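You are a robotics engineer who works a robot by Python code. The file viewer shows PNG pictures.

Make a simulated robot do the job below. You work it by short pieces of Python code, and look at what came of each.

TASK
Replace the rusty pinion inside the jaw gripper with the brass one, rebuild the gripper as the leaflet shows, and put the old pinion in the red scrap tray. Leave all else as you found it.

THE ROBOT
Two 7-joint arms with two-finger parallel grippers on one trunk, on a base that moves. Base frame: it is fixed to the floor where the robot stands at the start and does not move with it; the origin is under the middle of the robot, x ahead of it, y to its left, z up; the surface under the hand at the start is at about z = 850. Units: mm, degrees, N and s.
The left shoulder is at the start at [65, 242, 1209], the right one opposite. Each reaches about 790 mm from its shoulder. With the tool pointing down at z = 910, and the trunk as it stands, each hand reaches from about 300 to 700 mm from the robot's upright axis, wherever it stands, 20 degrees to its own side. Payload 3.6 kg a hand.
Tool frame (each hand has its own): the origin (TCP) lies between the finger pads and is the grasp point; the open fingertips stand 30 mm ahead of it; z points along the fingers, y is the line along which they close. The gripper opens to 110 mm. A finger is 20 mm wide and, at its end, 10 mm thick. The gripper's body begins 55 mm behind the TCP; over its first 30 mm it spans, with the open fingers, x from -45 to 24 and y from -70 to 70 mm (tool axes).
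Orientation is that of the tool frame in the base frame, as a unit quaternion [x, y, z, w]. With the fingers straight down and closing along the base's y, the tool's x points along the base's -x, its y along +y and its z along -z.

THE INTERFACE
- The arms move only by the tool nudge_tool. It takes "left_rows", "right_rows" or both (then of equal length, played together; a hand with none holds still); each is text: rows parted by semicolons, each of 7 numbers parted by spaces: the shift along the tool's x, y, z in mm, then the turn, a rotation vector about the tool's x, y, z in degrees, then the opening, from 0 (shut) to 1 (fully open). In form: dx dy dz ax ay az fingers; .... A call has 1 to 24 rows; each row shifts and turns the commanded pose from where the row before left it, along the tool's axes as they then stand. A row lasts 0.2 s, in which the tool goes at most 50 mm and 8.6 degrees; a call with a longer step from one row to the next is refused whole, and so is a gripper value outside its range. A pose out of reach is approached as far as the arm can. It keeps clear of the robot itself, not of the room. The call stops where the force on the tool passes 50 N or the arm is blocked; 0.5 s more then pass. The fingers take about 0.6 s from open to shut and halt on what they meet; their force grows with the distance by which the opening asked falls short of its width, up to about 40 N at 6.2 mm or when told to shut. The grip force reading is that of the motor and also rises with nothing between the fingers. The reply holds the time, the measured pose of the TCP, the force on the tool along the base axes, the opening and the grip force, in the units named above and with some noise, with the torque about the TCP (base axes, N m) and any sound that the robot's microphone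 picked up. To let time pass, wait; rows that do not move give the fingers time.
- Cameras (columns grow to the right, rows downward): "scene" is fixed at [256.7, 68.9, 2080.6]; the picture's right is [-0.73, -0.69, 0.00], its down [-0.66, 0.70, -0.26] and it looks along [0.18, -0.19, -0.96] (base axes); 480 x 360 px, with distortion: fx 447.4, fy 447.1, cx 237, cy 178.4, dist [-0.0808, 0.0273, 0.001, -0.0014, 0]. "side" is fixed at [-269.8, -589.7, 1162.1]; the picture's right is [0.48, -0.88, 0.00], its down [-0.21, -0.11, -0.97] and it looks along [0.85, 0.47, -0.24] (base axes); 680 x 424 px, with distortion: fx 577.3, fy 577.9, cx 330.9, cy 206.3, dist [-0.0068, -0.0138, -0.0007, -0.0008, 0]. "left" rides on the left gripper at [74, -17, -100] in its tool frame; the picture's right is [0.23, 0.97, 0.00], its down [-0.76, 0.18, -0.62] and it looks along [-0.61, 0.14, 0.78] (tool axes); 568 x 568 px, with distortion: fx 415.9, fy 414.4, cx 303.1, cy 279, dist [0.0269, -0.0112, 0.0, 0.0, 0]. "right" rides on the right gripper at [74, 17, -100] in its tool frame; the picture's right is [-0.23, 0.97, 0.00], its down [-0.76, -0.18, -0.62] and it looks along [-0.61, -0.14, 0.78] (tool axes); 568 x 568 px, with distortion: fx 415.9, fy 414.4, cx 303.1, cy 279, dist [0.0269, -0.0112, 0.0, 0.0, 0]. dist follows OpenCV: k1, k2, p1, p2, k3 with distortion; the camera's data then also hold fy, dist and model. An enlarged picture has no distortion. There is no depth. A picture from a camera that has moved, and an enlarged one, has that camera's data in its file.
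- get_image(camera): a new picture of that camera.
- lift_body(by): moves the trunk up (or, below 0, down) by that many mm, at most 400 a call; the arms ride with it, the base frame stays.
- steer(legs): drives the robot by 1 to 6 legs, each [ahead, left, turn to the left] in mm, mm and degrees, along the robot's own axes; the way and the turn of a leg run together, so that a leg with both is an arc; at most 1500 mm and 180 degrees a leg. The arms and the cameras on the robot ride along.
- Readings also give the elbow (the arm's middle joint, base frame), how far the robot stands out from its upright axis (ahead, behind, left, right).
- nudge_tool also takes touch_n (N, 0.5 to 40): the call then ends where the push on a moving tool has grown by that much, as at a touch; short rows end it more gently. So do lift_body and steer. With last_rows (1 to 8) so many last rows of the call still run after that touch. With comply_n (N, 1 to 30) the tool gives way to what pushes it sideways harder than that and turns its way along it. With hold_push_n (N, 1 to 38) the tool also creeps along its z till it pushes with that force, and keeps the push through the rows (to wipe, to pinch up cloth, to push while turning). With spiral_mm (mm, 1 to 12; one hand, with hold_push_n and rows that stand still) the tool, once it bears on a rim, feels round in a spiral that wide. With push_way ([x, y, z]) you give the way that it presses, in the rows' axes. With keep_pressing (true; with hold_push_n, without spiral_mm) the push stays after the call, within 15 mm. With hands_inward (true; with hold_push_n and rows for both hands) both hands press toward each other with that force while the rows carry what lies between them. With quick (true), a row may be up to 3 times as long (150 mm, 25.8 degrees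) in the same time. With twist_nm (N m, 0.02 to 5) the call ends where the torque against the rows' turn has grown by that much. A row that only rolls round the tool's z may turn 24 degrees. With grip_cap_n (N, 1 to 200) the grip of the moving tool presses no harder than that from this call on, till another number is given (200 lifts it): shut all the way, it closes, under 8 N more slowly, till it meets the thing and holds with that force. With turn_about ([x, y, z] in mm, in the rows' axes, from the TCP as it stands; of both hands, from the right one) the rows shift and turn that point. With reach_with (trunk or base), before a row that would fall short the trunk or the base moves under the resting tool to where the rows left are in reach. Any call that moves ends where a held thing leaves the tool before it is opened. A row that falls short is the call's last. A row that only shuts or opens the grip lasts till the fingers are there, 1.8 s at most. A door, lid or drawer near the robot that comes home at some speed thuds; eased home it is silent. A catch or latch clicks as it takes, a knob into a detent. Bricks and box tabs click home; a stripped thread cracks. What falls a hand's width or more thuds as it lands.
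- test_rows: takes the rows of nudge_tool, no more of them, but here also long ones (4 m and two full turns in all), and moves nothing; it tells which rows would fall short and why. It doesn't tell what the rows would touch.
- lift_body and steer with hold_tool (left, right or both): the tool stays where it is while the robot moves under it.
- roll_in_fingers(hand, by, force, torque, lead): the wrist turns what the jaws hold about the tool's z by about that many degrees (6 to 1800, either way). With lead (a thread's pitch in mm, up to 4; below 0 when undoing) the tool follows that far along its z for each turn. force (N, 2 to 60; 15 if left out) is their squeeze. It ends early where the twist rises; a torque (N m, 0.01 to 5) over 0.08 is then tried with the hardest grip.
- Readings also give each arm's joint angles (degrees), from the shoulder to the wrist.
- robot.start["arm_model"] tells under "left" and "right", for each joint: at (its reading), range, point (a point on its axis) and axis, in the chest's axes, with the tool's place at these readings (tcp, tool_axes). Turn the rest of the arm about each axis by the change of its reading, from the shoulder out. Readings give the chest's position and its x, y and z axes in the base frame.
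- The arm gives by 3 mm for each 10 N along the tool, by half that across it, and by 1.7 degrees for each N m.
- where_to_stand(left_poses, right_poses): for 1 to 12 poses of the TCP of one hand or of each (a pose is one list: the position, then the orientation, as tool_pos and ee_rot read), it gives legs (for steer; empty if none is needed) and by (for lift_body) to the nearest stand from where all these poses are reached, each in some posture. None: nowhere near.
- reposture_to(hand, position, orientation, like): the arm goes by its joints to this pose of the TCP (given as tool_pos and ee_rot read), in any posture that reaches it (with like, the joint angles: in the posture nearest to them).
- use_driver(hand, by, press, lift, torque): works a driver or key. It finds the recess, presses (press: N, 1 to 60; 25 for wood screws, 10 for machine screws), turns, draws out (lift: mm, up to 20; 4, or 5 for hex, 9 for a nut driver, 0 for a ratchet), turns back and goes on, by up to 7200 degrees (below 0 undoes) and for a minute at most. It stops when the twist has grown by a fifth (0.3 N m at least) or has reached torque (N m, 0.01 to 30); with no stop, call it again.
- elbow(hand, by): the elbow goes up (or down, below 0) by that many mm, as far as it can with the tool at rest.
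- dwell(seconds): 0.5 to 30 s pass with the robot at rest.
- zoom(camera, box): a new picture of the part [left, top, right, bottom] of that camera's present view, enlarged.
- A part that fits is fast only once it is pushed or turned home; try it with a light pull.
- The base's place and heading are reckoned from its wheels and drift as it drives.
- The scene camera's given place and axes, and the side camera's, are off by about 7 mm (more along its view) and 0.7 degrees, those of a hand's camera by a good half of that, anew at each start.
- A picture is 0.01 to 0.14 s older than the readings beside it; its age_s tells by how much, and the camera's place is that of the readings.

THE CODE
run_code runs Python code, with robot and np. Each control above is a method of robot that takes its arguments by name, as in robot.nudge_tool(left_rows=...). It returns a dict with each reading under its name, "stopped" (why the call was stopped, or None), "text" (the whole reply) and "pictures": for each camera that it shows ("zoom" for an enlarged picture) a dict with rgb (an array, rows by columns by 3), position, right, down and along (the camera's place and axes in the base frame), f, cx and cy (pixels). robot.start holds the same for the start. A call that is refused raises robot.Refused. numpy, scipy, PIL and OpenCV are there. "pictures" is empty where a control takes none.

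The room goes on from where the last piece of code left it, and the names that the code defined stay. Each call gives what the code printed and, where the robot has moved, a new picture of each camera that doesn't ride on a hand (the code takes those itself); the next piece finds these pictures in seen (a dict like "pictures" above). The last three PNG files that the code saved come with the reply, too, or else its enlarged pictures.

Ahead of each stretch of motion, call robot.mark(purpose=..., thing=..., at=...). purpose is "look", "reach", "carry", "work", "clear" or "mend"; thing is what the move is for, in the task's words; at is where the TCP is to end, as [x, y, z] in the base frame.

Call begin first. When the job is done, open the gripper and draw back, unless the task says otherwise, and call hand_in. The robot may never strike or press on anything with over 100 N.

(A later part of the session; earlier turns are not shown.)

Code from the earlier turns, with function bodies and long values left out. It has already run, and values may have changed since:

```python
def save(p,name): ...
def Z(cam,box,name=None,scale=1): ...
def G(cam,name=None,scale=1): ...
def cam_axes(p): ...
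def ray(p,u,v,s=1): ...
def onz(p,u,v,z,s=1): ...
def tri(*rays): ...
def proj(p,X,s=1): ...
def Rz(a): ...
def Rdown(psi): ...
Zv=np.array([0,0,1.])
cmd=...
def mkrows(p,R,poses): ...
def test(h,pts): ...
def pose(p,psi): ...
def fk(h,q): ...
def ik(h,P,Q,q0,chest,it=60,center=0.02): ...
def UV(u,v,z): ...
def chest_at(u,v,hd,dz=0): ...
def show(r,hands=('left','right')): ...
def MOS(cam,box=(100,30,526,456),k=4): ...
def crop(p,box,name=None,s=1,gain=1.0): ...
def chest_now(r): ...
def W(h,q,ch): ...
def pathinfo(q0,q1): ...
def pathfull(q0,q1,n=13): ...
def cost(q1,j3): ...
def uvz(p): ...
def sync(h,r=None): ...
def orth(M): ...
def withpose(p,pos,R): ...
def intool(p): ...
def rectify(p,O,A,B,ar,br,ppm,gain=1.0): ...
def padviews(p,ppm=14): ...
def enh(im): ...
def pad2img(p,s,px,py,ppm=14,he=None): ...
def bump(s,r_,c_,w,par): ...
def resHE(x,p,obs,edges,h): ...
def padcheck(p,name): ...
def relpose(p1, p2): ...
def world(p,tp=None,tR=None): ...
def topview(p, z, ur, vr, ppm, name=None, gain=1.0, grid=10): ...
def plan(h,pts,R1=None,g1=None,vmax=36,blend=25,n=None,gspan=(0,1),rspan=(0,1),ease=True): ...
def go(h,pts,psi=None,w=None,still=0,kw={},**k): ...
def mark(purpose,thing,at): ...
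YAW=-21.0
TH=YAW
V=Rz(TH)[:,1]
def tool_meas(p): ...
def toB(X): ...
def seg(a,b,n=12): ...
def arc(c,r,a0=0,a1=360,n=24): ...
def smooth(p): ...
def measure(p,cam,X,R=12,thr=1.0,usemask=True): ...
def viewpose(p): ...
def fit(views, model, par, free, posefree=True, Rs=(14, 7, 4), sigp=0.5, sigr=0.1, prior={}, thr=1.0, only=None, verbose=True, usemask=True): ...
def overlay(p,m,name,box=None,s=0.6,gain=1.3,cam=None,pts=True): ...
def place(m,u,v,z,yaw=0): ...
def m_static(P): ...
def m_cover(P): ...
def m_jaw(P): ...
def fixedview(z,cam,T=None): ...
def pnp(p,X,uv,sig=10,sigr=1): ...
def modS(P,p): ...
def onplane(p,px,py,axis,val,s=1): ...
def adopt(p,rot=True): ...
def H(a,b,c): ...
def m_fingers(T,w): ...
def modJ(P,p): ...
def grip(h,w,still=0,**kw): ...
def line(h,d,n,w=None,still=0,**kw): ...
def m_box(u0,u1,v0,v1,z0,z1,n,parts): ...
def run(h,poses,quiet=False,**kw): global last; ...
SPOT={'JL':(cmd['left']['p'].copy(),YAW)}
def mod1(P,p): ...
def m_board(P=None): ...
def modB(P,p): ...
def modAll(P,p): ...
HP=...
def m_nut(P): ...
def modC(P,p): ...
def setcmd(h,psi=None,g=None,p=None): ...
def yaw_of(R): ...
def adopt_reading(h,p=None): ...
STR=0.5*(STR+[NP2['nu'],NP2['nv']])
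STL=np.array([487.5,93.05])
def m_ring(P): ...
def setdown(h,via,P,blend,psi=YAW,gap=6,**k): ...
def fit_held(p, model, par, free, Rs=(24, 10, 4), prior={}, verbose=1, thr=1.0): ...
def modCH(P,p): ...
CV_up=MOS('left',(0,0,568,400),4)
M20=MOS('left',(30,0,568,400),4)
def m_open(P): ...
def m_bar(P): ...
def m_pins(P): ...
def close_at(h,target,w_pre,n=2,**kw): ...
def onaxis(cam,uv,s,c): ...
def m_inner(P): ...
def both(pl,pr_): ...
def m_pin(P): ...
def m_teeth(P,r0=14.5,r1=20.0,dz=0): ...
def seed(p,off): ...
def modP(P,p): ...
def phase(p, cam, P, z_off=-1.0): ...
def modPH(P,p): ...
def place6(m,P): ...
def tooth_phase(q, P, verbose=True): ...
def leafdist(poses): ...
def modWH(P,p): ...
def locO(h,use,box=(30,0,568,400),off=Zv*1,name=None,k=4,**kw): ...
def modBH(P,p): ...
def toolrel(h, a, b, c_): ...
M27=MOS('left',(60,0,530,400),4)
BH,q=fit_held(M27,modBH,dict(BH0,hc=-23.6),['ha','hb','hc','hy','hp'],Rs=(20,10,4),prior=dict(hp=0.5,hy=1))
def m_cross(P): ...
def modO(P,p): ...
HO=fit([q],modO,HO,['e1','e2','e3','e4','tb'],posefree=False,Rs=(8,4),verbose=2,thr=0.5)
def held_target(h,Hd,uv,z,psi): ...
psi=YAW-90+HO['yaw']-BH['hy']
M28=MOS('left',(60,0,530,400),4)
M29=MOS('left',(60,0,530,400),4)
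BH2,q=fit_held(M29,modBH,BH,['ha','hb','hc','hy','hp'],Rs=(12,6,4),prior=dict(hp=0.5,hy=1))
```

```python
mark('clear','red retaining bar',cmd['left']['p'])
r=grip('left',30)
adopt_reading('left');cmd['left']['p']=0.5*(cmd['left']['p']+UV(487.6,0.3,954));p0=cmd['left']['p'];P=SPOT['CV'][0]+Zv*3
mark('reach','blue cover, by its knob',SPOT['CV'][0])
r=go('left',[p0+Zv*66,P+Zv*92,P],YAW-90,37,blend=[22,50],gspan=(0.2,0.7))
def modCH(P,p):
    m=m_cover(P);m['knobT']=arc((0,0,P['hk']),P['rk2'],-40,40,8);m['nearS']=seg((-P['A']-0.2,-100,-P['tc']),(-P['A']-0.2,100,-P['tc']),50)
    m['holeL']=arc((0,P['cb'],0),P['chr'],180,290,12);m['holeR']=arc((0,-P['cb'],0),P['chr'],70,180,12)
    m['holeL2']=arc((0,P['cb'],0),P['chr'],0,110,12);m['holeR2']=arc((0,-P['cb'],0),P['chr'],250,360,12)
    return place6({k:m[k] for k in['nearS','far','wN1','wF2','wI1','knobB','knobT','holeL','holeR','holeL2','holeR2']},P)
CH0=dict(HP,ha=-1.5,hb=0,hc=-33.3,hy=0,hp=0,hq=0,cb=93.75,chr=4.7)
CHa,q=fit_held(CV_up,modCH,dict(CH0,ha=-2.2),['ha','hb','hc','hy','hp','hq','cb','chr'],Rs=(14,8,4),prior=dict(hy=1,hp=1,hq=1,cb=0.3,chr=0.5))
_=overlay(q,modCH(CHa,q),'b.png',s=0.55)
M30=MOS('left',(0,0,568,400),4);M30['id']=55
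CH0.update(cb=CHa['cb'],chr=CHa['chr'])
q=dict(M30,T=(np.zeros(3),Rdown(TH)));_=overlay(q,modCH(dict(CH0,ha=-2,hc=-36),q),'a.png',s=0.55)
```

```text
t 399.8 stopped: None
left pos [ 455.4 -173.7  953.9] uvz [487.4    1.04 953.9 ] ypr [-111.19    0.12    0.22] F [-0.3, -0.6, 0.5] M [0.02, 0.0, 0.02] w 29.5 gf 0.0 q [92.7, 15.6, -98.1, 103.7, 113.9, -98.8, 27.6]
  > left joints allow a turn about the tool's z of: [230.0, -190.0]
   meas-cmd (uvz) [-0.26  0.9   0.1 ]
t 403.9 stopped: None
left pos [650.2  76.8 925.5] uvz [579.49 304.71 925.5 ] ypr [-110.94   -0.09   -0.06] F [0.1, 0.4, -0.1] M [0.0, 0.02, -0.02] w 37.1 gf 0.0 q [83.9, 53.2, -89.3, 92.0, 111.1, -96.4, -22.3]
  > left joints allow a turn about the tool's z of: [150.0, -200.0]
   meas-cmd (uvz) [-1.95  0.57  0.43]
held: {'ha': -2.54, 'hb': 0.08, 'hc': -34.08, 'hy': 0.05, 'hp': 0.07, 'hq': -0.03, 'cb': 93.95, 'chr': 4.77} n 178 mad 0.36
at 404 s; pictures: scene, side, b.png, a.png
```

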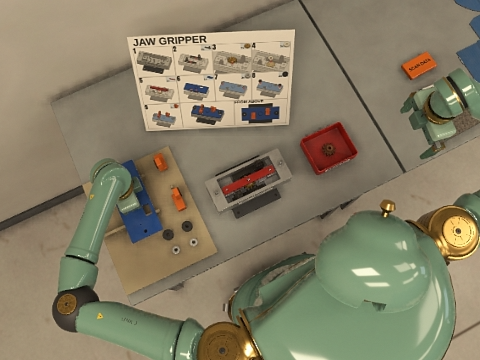

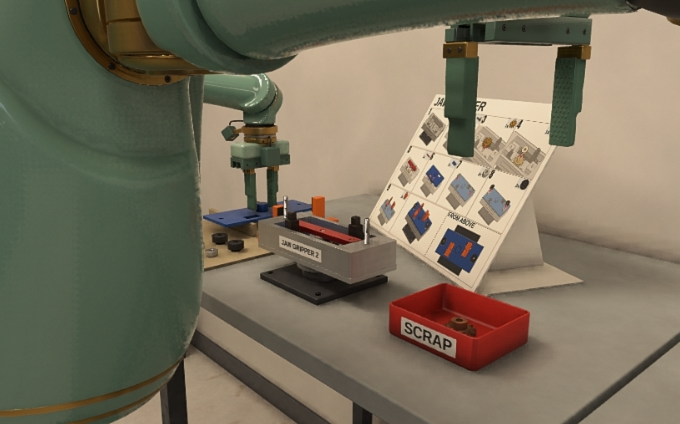

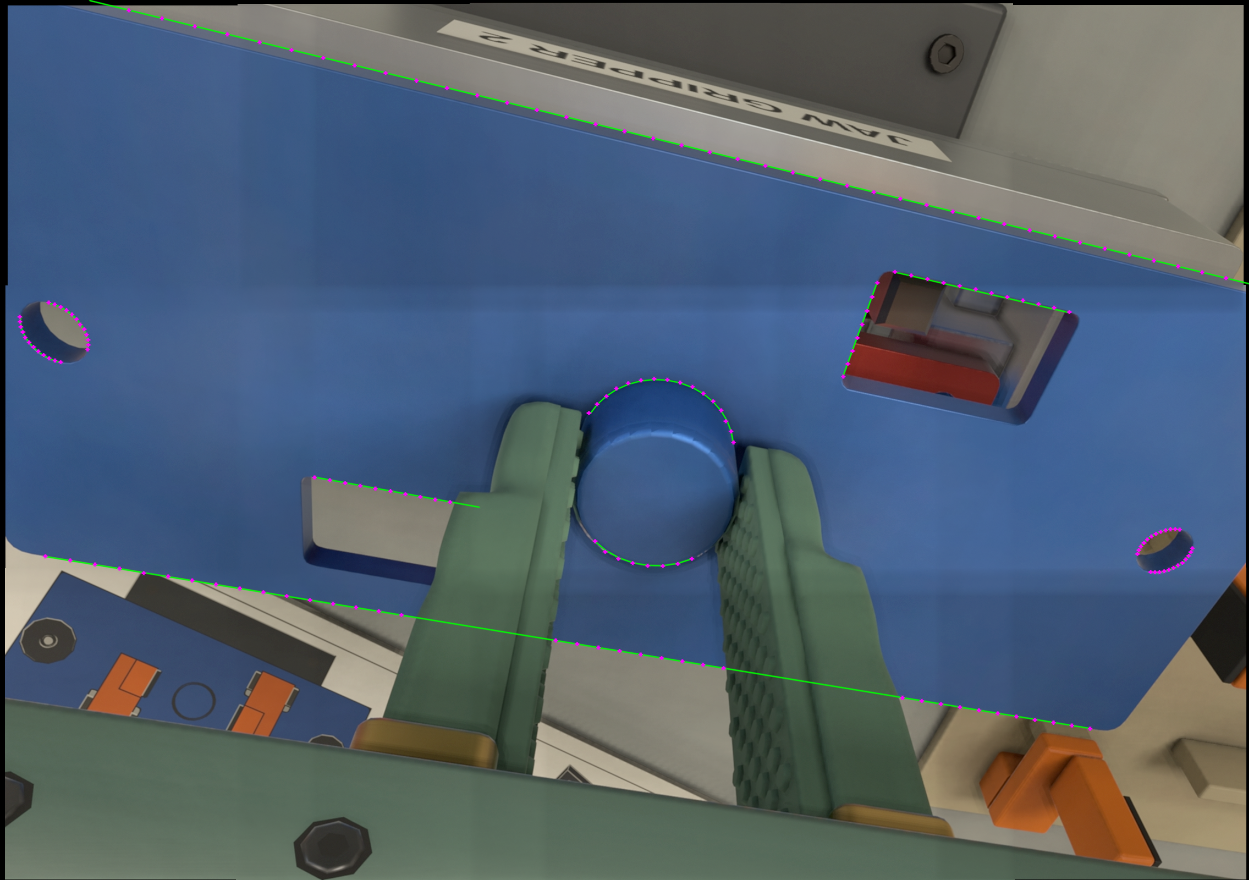

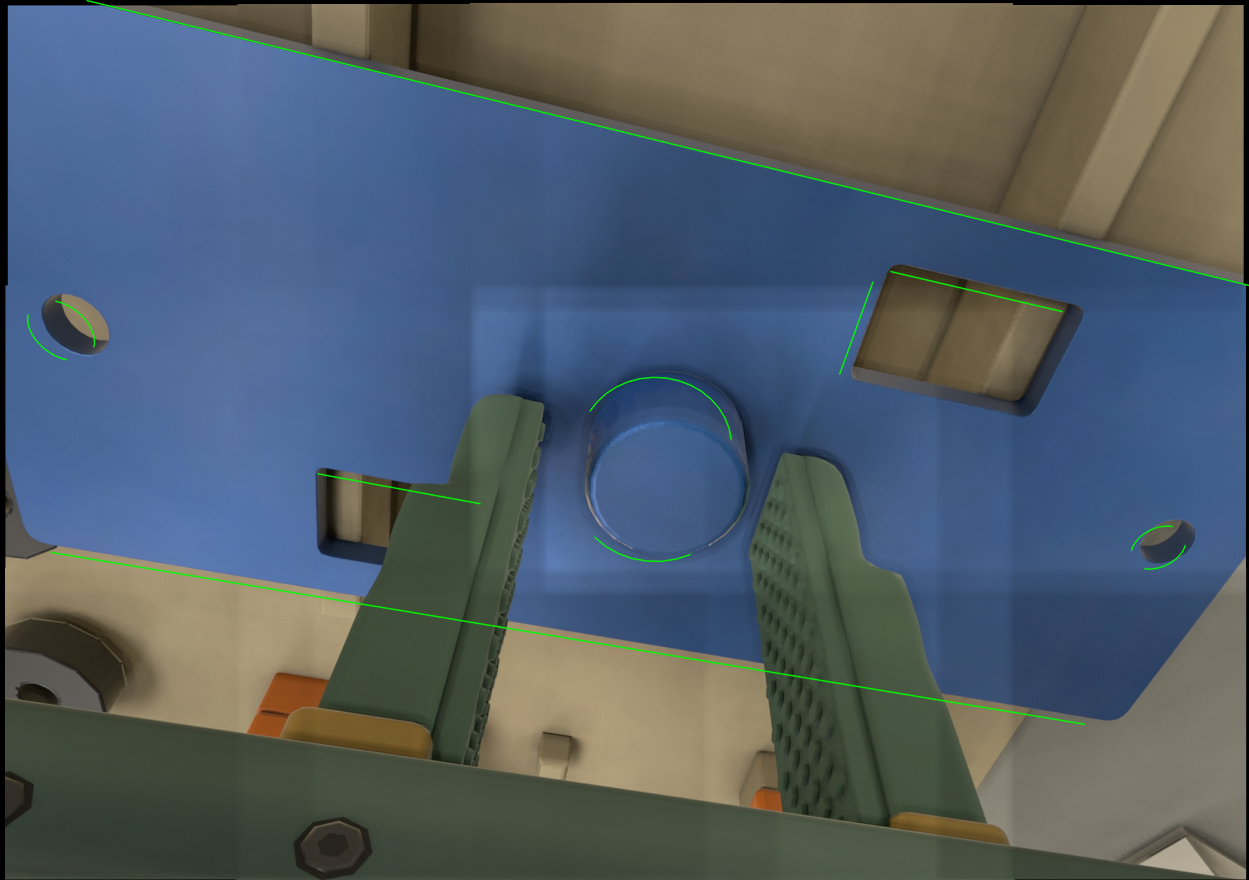

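```python
CH,q=fit_held(M30,modCH,dict(CH0,ha=-2.3,hb=1.8,hc=-37.5),['ha','hb','hc','hy','hp','hq'],Rs=(14,8,4),prior=dict(hy=1,hp=1,hq=1))
print(CH)
import inspect
```

```text
held: {'ha': -3.02, 'hb': 1.87, 'hc': -37.0, 'hy': 0.01, 'hp': 0.02, 'hq': -0.07} n 170 mad 0.34
{'u': np.float64(487.7172889275884), 'v': np.float64(-0.6980226852722373), 'z': np.float64(938.2337378742313), 'yaw': np.float64(0.07939195854707462), 'Ah': np.float64(44.97453480301627), 'Lb': np.float64(49.99223603284527), 'Lz0': np.float64(-35.52694235164789), 'Lz1': np.float64(-17.28219821650246), 'A': np.float64(44.755153391695806), 'B': np.float64(109.62094514098222), 'tc': np.float64(5.728366933371183), 'wa0': np.float64(17.32047181676209), 'wa1': np.float64(36.37000090173963), 'wb0': np.float64(25.853947679406936), 'wb1': np.float64(57.73679887249539), 'rk': np.float64(12.7639332816199), 'ju': np.float64(459.81221051231546), 'jv': np.float64(41.071206385723116), 'jw': np.float64(12.05289546336259), 'jz': np.float64(27.59887338256032), 'jn': 10, 'jb': np.float64(6.261163518031607), 'js': np.float64(19.895862425602285), 'jf': np.float64(38.76547179918649), 'jyaw': np.float64(0.04800156455678477), 'cv': np.float64(-0.013682461658816055), 'cu': 0, 'cy': np.float64(-0.002985308381270621), 'hk': np.float64(15.493398630241417), 'rk2': 12.3, 'ha': np.float64(-3.023853977015266), 'hb': np.float64(1.8736711612878825), 'hc': np.float64(-37.001911840381965), 'hy': np.float64(0.01381179983357274), 'hp': np.float64(0.021115138386445277), 'hq': np.float64(-0.07454321777106378), 'cb': np.float64(93.95247635550089), 'chr': np.float64(4.7690401565106875)}
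at 404 s; pictures: none, as the robot has not moved
```

```python
adopt_reading('left',M30)
print(uvz(cmd['left']['p']),yaw_of(cmd['left']['R']),cmd['left']['g']*110)
T=cmd['left']['p']+toolrel('left',CH['ha'],CH['hb'],CH['hc']+32.5)
mark('reach','cover',T)
r=close_at('left',T,31,grip_cap_n=200)
M31=MOS('left',(30,0,568,400),4);M31['id']=31
CH1,q=fit_held(M31,modCH,dict(CH,ha=0,hb=0,hc=-32.5),['ha','hb','hc','hy','hp','hq'],Rs=(14,8,4),prior=dict(hy=1,hp=1,hq=1))
overlay(q,modCH(CH1,q),'a.png',s=0.5)
```

```text
[579.91 304.03 925.15] [-110.85   -0.16   -0.02] 37.0
t 405.1 stopped: None
left pos [652.9  80.4 921.1] uvz [580.72 309.04 921.1 ] ypr [-110.94   -0.09   -0.06] F [1.5, 0.6, 0.1] M [-0.02, -0.01, -0.01] w 25.3 gf 39.9 q [83.2, 53.1, -89.1, 91.0, 110.5, -95.8, -23.6]
  > left joints allow a turn about the tool's z of: [150.0, -200.0]
   meas-cmd (uvz) [-1.05  1.99  0.46]
held: {'ha': -0.01, 'hb': 0.04, 'hc': -31.29, 'hy': 0.14, 'hp': -0.8, 'hq': 0.03} n 111 mad 0.24
at 405 s; pictures: scene, side, a.png
```

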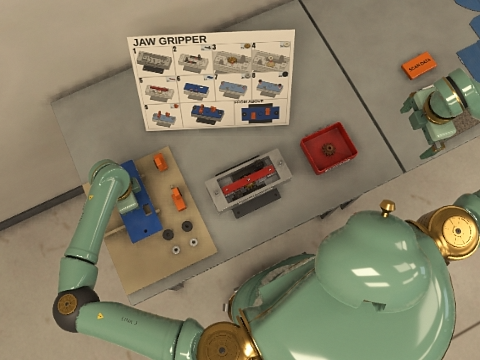

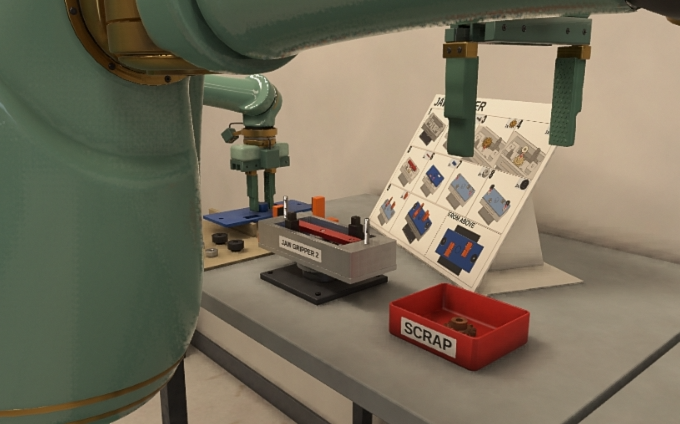

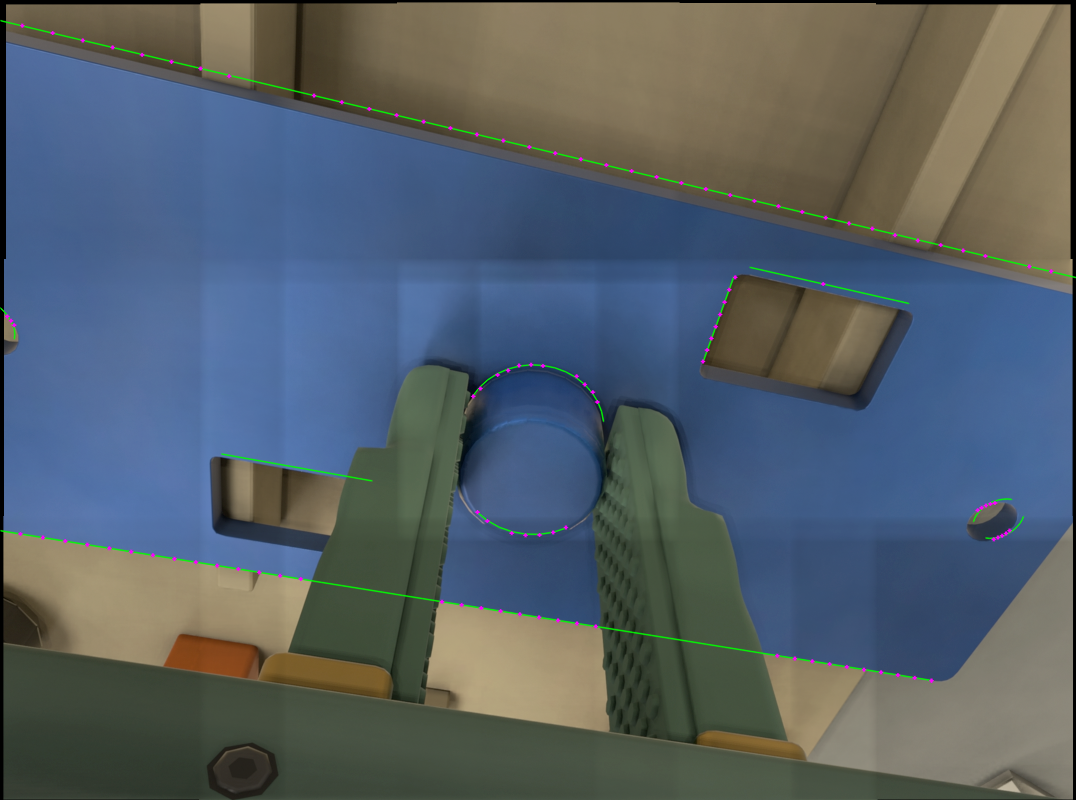

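```python
for ha0 in (1.5,2.5):
    CH1,q=fit_held(M31,modCH,dict(CH,ha=ha0,hb=0,hc=-32.8),['ha','hb','hc','hy','hp','hq'],Rs=(14,8,4),prior=dict(hy=1,hp=1,hq=1))
overlay(q,modCH(CH1,q),'a.png',s=0.5)
```

```text
held: {'ha': 1.36, 'hb': 0.13, 'hc': -32.17, 'hy': 0.04, 'hp': -0.03, 'hq': -0.12} n 153 mad 0.34
held: {'ha': 3.53, 'hb': 1.15, 'hc': -35.02, 'hy': 0.16, 'hp': -0.57, 'hq': 0.09} n 131 mad 0.41
at 405 s; pictures: a.png
```

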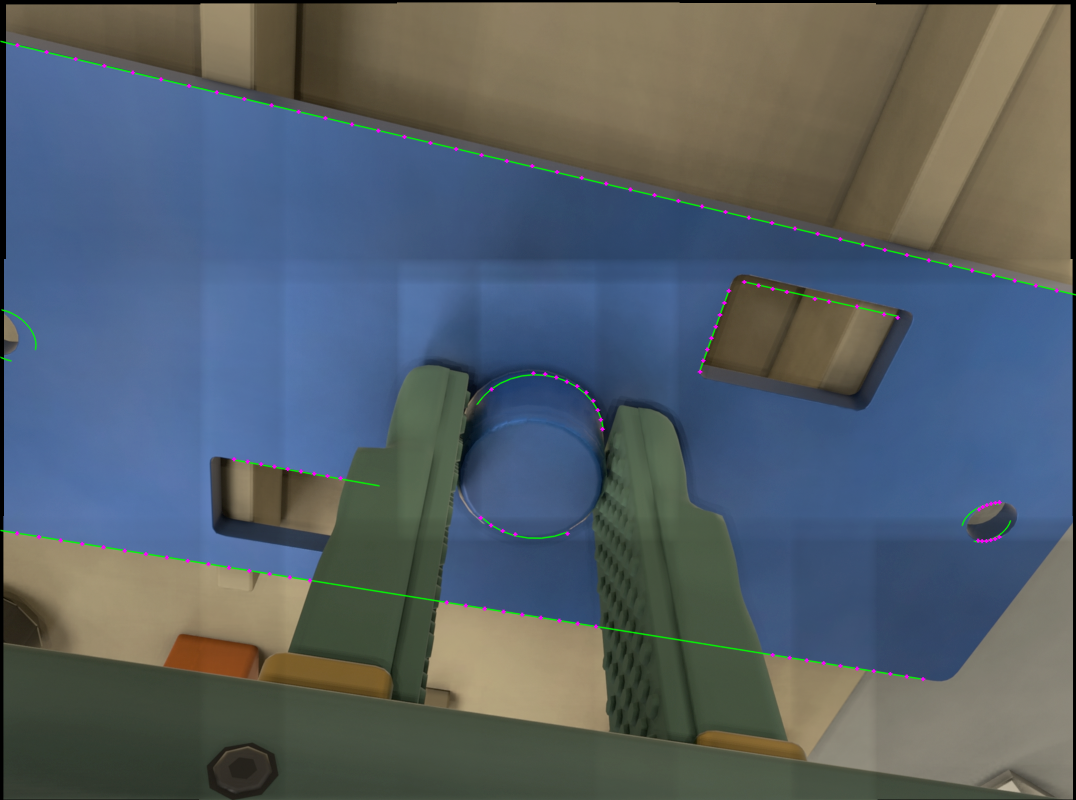

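```python
CH1,q=fit_held(M31,modCH,dict(CH,ha=1.4,hb=0.1,hc=-32.2),['ha','hb','hc','hy','hp','hq'],Rs=(6,4,3),prior=dict(hy=1,hp=1,hq=1))
overlay(q,modCH(CH1,q),'a.png',s=0.6)
```

```text
held: {'ha': 1.36, 'hb': 0.13, 'hc': -32.17, 'hy': 0.04, 'hp': -0.03, 'hq': -0.12} n 154 mad 0.34
at 405 s; pictures: a.png
```

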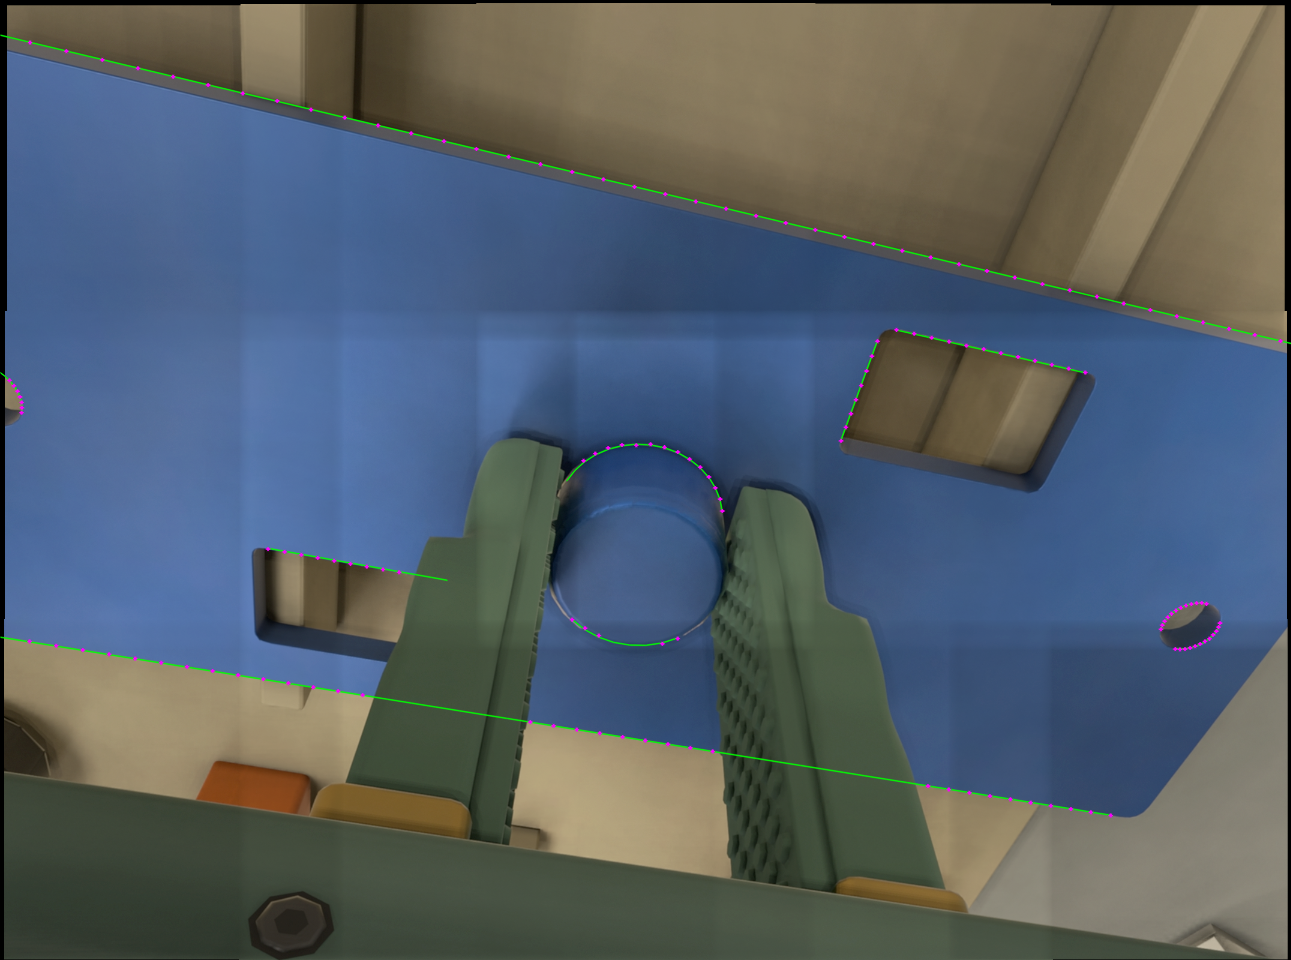

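```python
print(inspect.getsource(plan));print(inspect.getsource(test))
adopt_reading('left',M31);cmd['left']['g']=0
p0=uvz(cmd['left']['p']);print(p0,yaw_of(cmd['left']['R']))
psiC=YAW+HO['yaw']-CH1['hy']
mid=((STL[0]+STR[0])/2,(STL[1]+STR[1])/2);print(mid,STL,STR,np.degrees(np.arctan2(STR[0]-STL[0],STL[1]-STR[1])))
Th=held_target('left',CH1,mid,1016,psiC);print(uvz(Th),psiC)
poses=plan('left',[UV(p0[0],p0[1],1050),Th+Zv*34,Th],Rdown(psiC),None,blend=35,rspan=(0.2,0.85))
for P_,R_,g_ in poses: print(uvz(P_),yaw_of(R_))
test('left',poses)
```

```text
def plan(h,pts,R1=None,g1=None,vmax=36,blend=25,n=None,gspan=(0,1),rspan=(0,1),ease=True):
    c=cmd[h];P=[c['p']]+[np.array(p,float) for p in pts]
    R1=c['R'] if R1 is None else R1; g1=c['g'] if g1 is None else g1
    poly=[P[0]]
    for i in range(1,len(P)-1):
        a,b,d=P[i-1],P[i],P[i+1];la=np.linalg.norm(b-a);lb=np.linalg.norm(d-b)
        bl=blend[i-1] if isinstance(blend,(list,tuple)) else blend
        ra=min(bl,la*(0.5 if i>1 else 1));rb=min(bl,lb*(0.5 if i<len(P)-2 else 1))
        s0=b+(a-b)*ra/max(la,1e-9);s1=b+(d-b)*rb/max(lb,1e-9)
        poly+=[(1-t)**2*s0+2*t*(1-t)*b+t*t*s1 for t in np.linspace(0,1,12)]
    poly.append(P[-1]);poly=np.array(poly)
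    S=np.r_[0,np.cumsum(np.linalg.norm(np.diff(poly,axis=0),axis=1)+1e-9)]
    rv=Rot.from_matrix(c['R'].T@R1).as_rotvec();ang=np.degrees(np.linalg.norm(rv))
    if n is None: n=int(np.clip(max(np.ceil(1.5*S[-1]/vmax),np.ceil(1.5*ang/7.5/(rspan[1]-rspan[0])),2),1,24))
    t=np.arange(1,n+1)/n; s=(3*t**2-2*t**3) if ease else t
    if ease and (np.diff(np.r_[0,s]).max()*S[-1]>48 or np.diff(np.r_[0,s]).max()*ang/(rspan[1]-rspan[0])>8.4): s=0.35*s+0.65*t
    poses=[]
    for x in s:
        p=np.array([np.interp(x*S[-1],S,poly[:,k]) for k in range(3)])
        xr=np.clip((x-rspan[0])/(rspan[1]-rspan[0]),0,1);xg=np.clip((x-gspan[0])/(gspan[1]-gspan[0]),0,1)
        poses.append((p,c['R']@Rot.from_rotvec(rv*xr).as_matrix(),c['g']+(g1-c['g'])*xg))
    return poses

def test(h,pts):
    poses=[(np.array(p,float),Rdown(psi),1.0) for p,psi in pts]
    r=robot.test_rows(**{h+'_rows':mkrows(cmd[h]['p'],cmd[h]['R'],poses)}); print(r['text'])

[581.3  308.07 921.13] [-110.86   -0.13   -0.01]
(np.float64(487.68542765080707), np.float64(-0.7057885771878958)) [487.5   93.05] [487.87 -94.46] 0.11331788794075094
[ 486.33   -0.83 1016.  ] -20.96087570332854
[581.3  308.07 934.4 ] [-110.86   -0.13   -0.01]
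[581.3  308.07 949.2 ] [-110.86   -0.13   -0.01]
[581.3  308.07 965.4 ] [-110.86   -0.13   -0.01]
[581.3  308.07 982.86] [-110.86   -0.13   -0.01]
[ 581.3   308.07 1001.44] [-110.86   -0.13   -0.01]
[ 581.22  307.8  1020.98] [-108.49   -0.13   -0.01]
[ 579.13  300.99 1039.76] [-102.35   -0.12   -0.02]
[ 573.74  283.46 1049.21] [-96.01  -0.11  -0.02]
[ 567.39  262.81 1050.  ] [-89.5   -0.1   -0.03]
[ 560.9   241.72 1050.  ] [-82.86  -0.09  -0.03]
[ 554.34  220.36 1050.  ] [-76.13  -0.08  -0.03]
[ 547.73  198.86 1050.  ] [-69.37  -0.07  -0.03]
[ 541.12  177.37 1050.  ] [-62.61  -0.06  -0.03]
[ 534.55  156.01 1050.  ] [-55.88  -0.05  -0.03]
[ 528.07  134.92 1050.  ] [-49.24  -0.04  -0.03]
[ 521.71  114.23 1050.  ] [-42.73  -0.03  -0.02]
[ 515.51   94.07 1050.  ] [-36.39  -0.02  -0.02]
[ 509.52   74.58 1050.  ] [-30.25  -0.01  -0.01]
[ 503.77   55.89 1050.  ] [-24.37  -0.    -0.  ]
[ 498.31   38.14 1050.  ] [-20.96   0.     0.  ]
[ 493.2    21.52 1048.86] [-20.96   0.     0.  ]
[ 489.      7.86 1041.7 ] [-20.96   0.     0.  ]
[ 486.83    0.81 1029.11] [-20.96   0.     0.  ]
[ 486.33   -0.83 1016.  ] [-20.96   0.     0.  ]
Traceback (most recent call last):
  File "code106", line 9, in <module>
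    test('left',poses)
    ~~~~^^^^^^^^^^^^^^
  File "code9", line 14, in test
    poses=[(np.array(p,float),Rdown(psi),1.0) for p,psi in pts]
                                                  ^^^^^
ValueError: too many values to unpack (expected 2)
at 405 s; pictures: none, as the robot has not moved
```

```python
mark('carry','cover',held_target('left',CH1,mid,970.4,psiC))
r=run('left',poses)
M32=MOS('left',(0,0,568,400),4);M32['id']=32
CH2,q=fit_held(M32,modCH,CH1,['ha','hb','hc','hy','hp','hq'],Rs=(8,4,3),prior=dict(hy=1,hp=1,hq=1))
overlay(q,modCH(CH2,q),'a.png',s=0.55)
Z('side',[250,165,405,275],'b.png')
```

```text
t 410.2 stopped: None
left pos [ 454.9 -177.1 1015.2] uvz [ 488.15   -2.32 1015.2 ] ypr [-21.09   0.18   0.32] F [-0.2, -0.3, -3.7] M [0.02, 0.02, -0.01] w 25.3 gf 40.0 q [112.2, 13.0, -108.3, 104.5, 126.3, -86.3, 111.1]
  > left joints allow a turn about the tool's z of: [320.0, -100.0]
   meas-cmd (uvz) [ 1.82 -1.48 -0.8 ]
held: {'ha': 1.42, 'hb': 0.09, 'hc': -32.14, 'hy': 0.05, 'hp': -0.03, 'hq': -0.11} n 178 mad 0.37
at 410 s; pictures: scene, side, a.png, b.png
```

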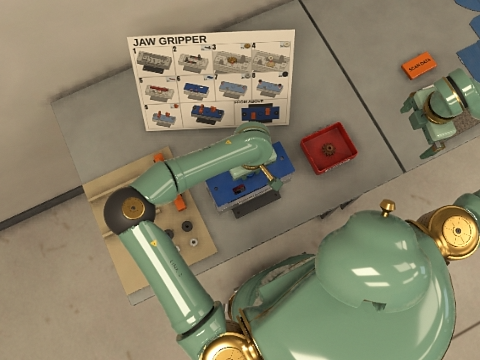

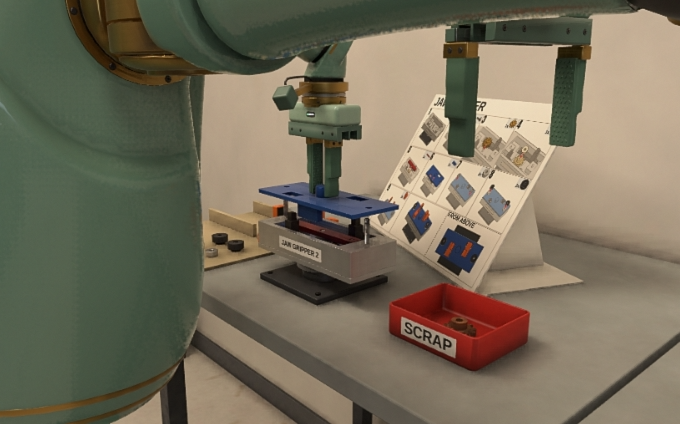

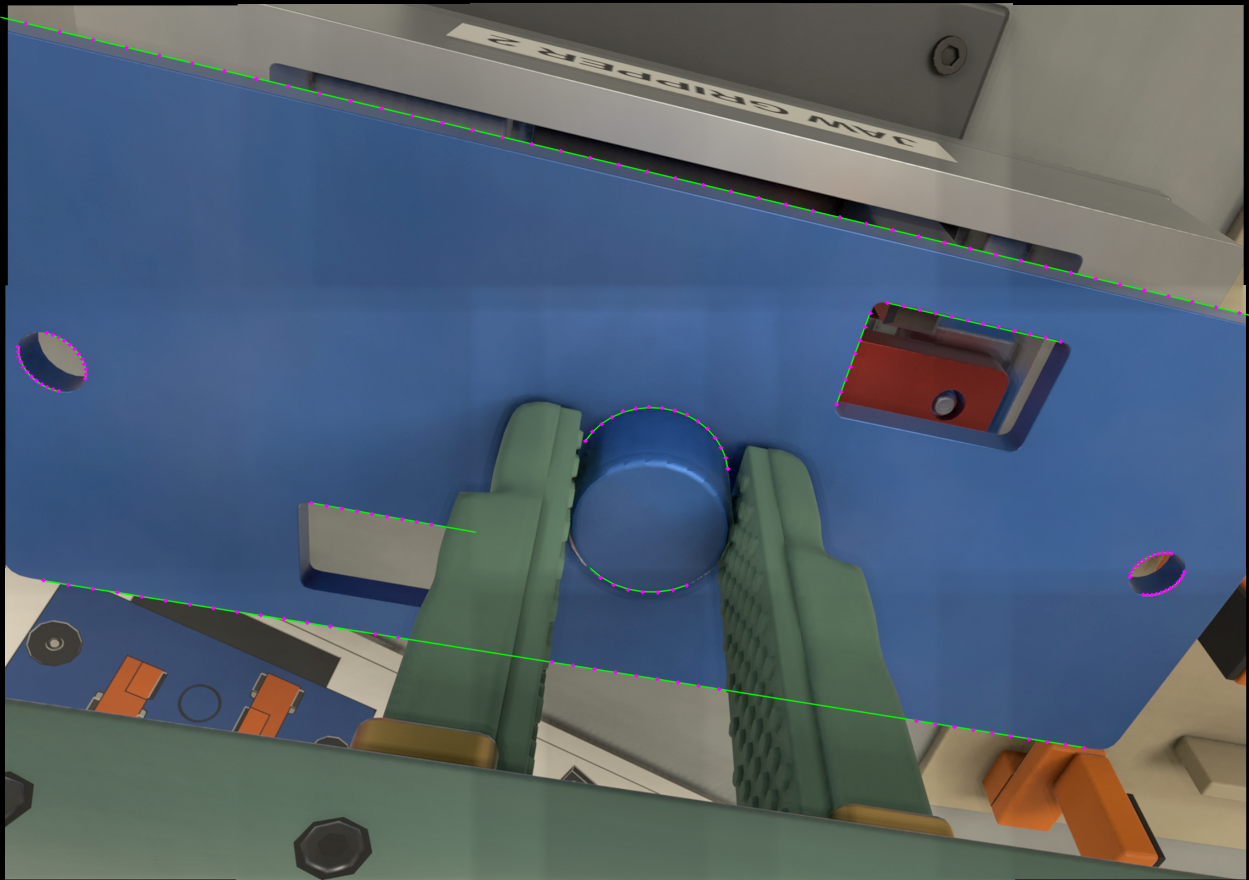

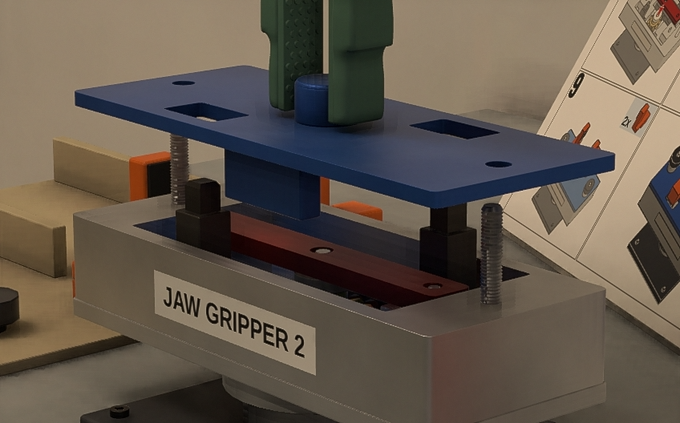

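```python
p=M32;p['use']=None;del p['use']
allm=modO(HO,p);print(list(allm))
seed(p,Zv*1)
overlay(p,allm,'a.png',s=0.55)
```

```text
['oF', 'oN', 'oL', 'oR', 'pF', 'pN', 'pL', 'pR', 'stL', 'stR', 'tC', 'tL', 'tR', 'kRF', 'kRN', 'kRI', 'kLF', 'kLN', 'kLI', 'wT', 'wB', 'e1', 'e3', 'e4', 'e2', 'kLIs', 'bF', 'bN', 'bL', 'bR', 'hC', 'hL', 'hR', 'labT', 'labB', 'labL', 'labR']
at 410 s; pictures: a.png
```

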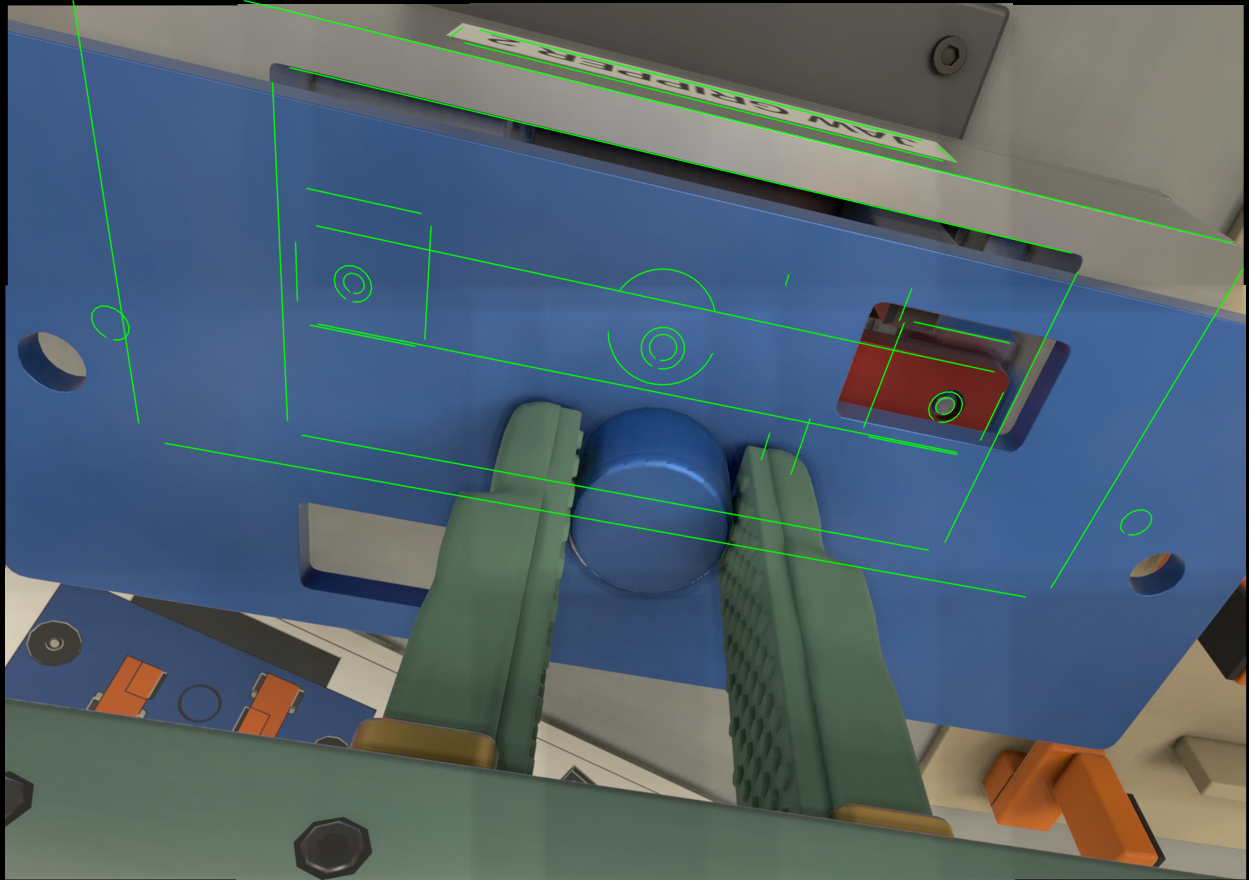

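```python
useC=['oN','pN','labT','labB','labL','labR','tL','hL']
p['use']=useC;seed(p,Zv*1);fit([p],modO,HO,[],Rs=(14,8,4),thr=0.6,verbose=2)
overlay(p,modO(HO,p),'a.png',s=0.55)
def holes(p,Hd):
    t,R=p['T'];out=[]
    for s,ST in((1,STL),(-1,STR)):
        a=Hd['ha']-s*Hd['cb']*np.sin(np.radians(Hd['hy']));b=Hd['hb']+s*Hd['cb'];c=Hd['hc']-Hd['tc']
        x=uvz(t-R[:,0]*a+R[:,1]*b-R[:,2]*c);out.append(x-[ST[0],ST[1],969])
    return np.array(out)
print(uvz(p['T'][0]),yaw_of(p['T'][1]));print(holes(p,CH2))
```

```text
view 0 tcp [ 487.5    -2.43 1015.33] ypr [-21.07  -0.25   0.3 ] vs reading [-0.23  0.34  0.19] sd [0.1  0.16 0.15] n 168 mad 0.58
     {'oN': (43, -0.7), 'pN': (40, -0.1), 'labT': (24, 1.3), 'labB': (24, 0.3), 'labL': (6, 1.1), 'labR': (6, 0.1), 'tL': (16, -0.3), 'hL': (9, -0.4)}
[ 487.5    -2.43 1015.33] [-21.07  -0.25   0.3 ]
[[ 1.62 -1.24  8.97]
 [ 1.18 -1.63  7.98]]
at 410 s; pictures: a.png
```

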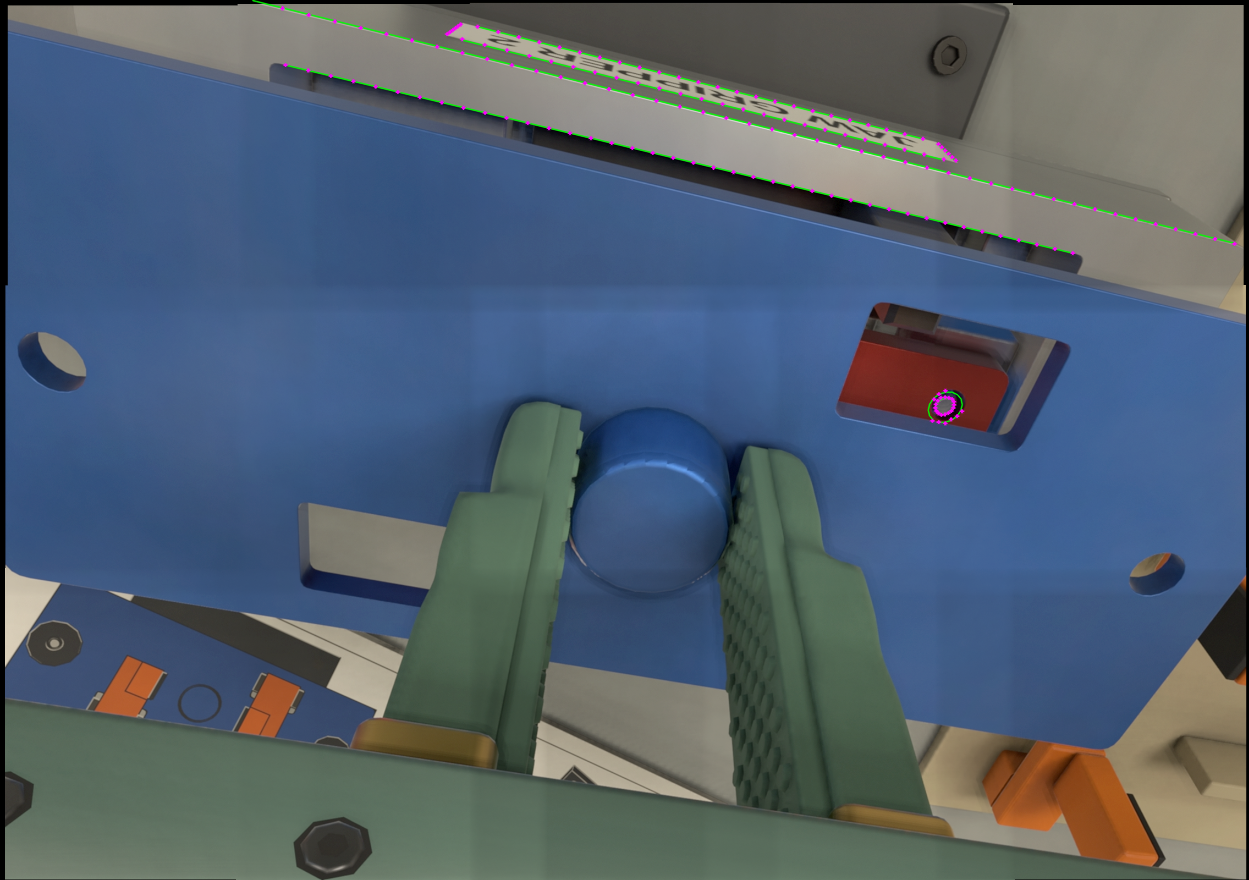

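```python
adopt(p)
psiC=YAW+0.11-CH2['hy']
Th=held_target('left',CH2,mid,1009.7,psiC)
r=go('left',[Th],psiC,n=3)
def locCover(name='a.png'):
    p=MOS('left',(0,0,568,400),4);p['id']=33;p['use']=useC;seed(p,Zv*0.5);fit([p],modO,HO,[],Rs=(14,8,4),thr=0.6,verbose=2)
    Hd,q=fit_held(p,modCH,CH2,['ha','hb','hc','hy','hp','hq'],Rs=(8,4,3),prior=dict(hy=1,hp=1,hq=1))
    overlay(p,modO(HO,p),name,s=0.5);print(holes(p,Hd));return p,Hd
M33,CH3=locCover()
Z('side',[250,165,405,275],'b.png')
```

```text
t 411.3 stopped: None
left pos [ 455.3 -174.4 1008.9] uvz [ 487.56    0.35 1008.9 ] ypr [-20.87   0.32  -0.18] F [0.3, -0.7, -3.8] M [0.01, 0.01, -0.02] w 25.3 gf 40.1 q [111.5, 13.5, -108.6, 105.1, 125.4, -85.5, 111.3]
  > left joints allow a turn about the tool's z of: [320.0, -100.0]
   meas-cmd (uvz) [ 1.29  1.15 -0.8 ]
view 0 tcp [ 485.85    0.08 1009.46] ypr [-20.75   0.17  -0.12] vs reading [-1.28 -0.06  0.51] sd [0.11 0.16 0.17] n 153 mad 0.83
     {'oN': (44, -1.5), 'pN': (35, 0.8), 'labT': (24, 0.7), 'labB': (24, 0.1), 'labL': (6, 0.5), 'labR': (6, -0.0), 'tL': (9, 0.1), 'hL': (5, -1.0)}
held: {'ha': 1.42, 'hb': 0.08, 'hc': -32.13, 'hy': 0.03, 'hp': 0.01, 'hq': -0.11} n 179 mad 0.46
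[[-0.81  0.99  2.4 ]
 [-0.26  0.6   2.79]]
at 411 s; pictures: scene, side, a.png, b.png
```

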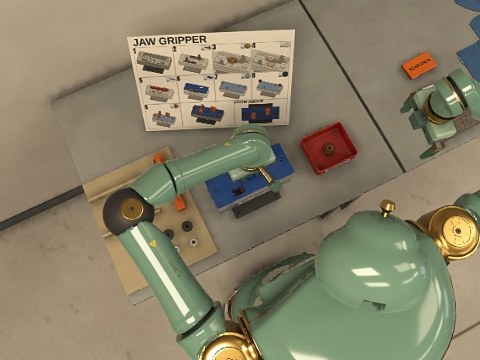

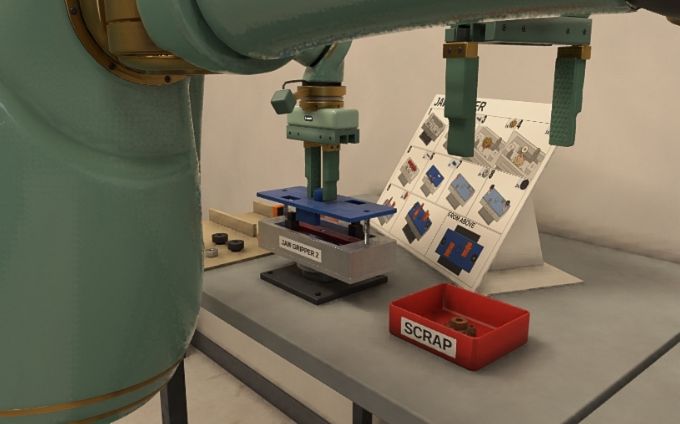

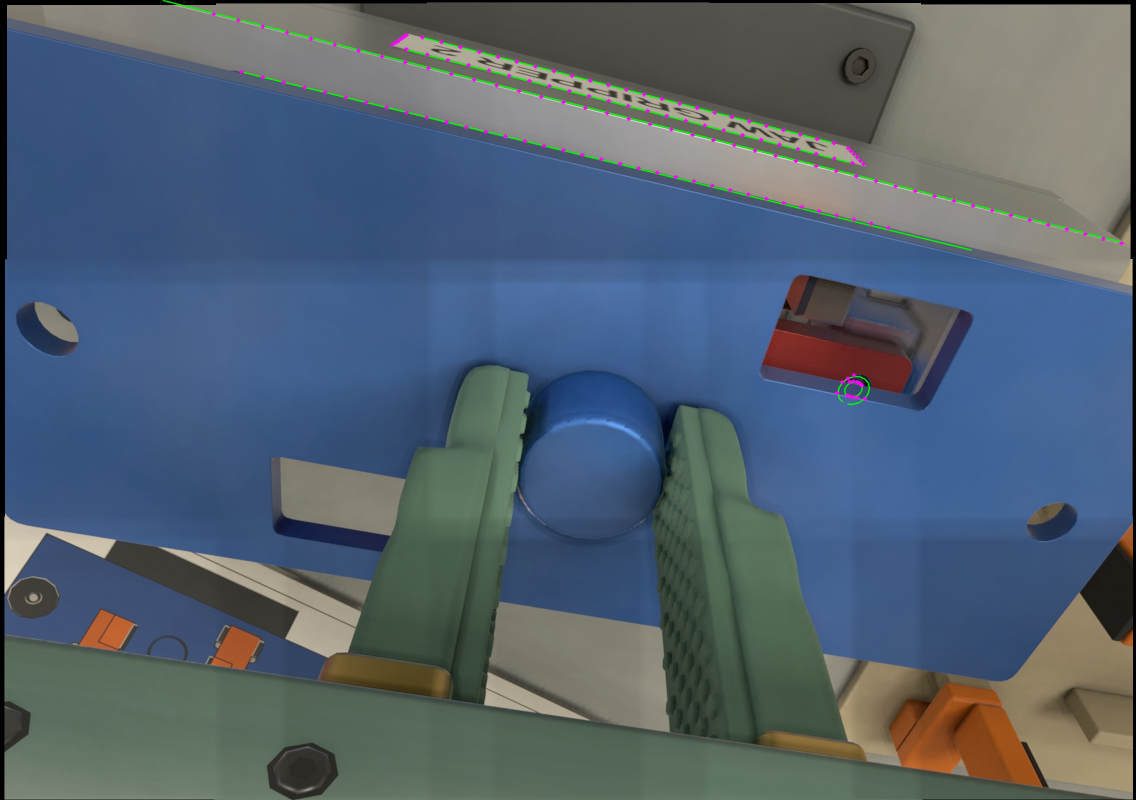

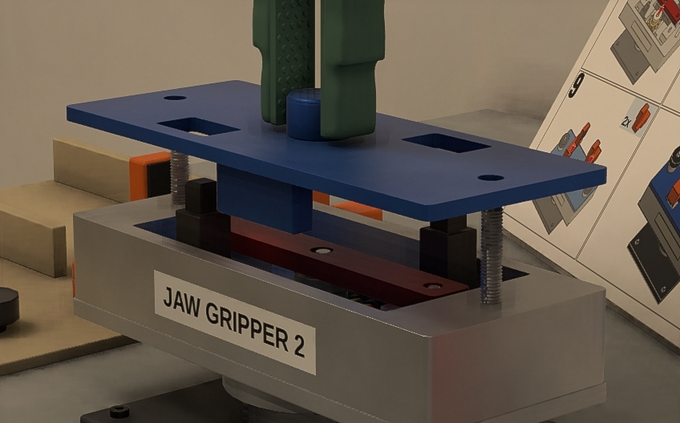

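```python
p=M33;p['use']=['oN','labT','labB','labL','labR'];seed(p,Zv*0.5);fit([p],modO,HO,[],Rs=(14,8,4),thr=0.6,verbose=2);print(holes(p,CH3))
M32['use']=['oN','labT','labB','labL','labR'];T32=M32['T'];fit([M32],modO,HO,[],Rs=(8,4),thr=0.6,verbose=2);print(holes(M32,CH2))
rr=[robot.get_image(camera='left') for i in range(3)]
print(list(rr[0].keys()))
```

```text
view 0 tcp [ 485.83    0.06 1008.72] ypr [-20.73   0.11  -0.14] vs reading [-1.3  -0.09 -0.23] sd [0.12 0.17 0.28] n 104 mad 0.54
     {'oN': (44, -0.6), 'labT': (24, 1.4), 'labB': (24, 0.4), 'labL': (6, -0.4), 'labR': (6, 0.2)}
[[-0.83  0.95  1.63]
 [-0.2   0.56  2.09]]
view 0 tcp [ 487.67   -2.5  1014.69] ypr [-21.06  -0.2    0.28] vs reading [-0.06  0.28 -0.45] sd [0.12 0.18 0.3 ] n 103 mad 0.59
     {'oN': (43, -0.6), 'labT': (24, 1.3), 'labB': (24, 0.4), 'labL': (6, -0.1), 'labR': (6, 0.0)}
[[ 1.75 -1.32  8.29]
 [ 1.33 -1.71  7.38]]
['stopped', 'text', 'taken', 'pictures']
at 411 s; pictures: none, as the robot has not moved
```

```python
adopt(M33)
Th=held_target('left',CH3,mid,1008.4,psiC);Rc=Rdown(psiC)
zs=[1008.4,1007,1005.5,1004,1002,999,995,991,987,983,979,976,973.5,971.5,970,968.5]
poses=[(Th+Zv*(z-1008.4),Rc,0) for z in zs]
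r=run('left',poses,touch_n=6)
Z('left',[0,0,568,400],'a.png');Z('side',[250,165,405,275],'b.png')
```

```text
t 415.0 stopped: None
left pos [ 453.4 -174.7  969.8] uvz [485.89  -0.61 969.8 ] ypr [-20.85   0.25   0.07] F [0.8, -0.1, -2.7] M [0.09, -0.1, -0.05] w 25.3 gf 40.1 q [106.9, 12.5, -111.0, 104.2, 119.1, -82.5, 111.5]
  > left joints allow a turn about the tool's z of: [320.0, -100.0]
   meas-cmd (uvz) [-0.38  0.18  1.3 ]
at 415 s; pictures: scene, side, a.png, b.png
```

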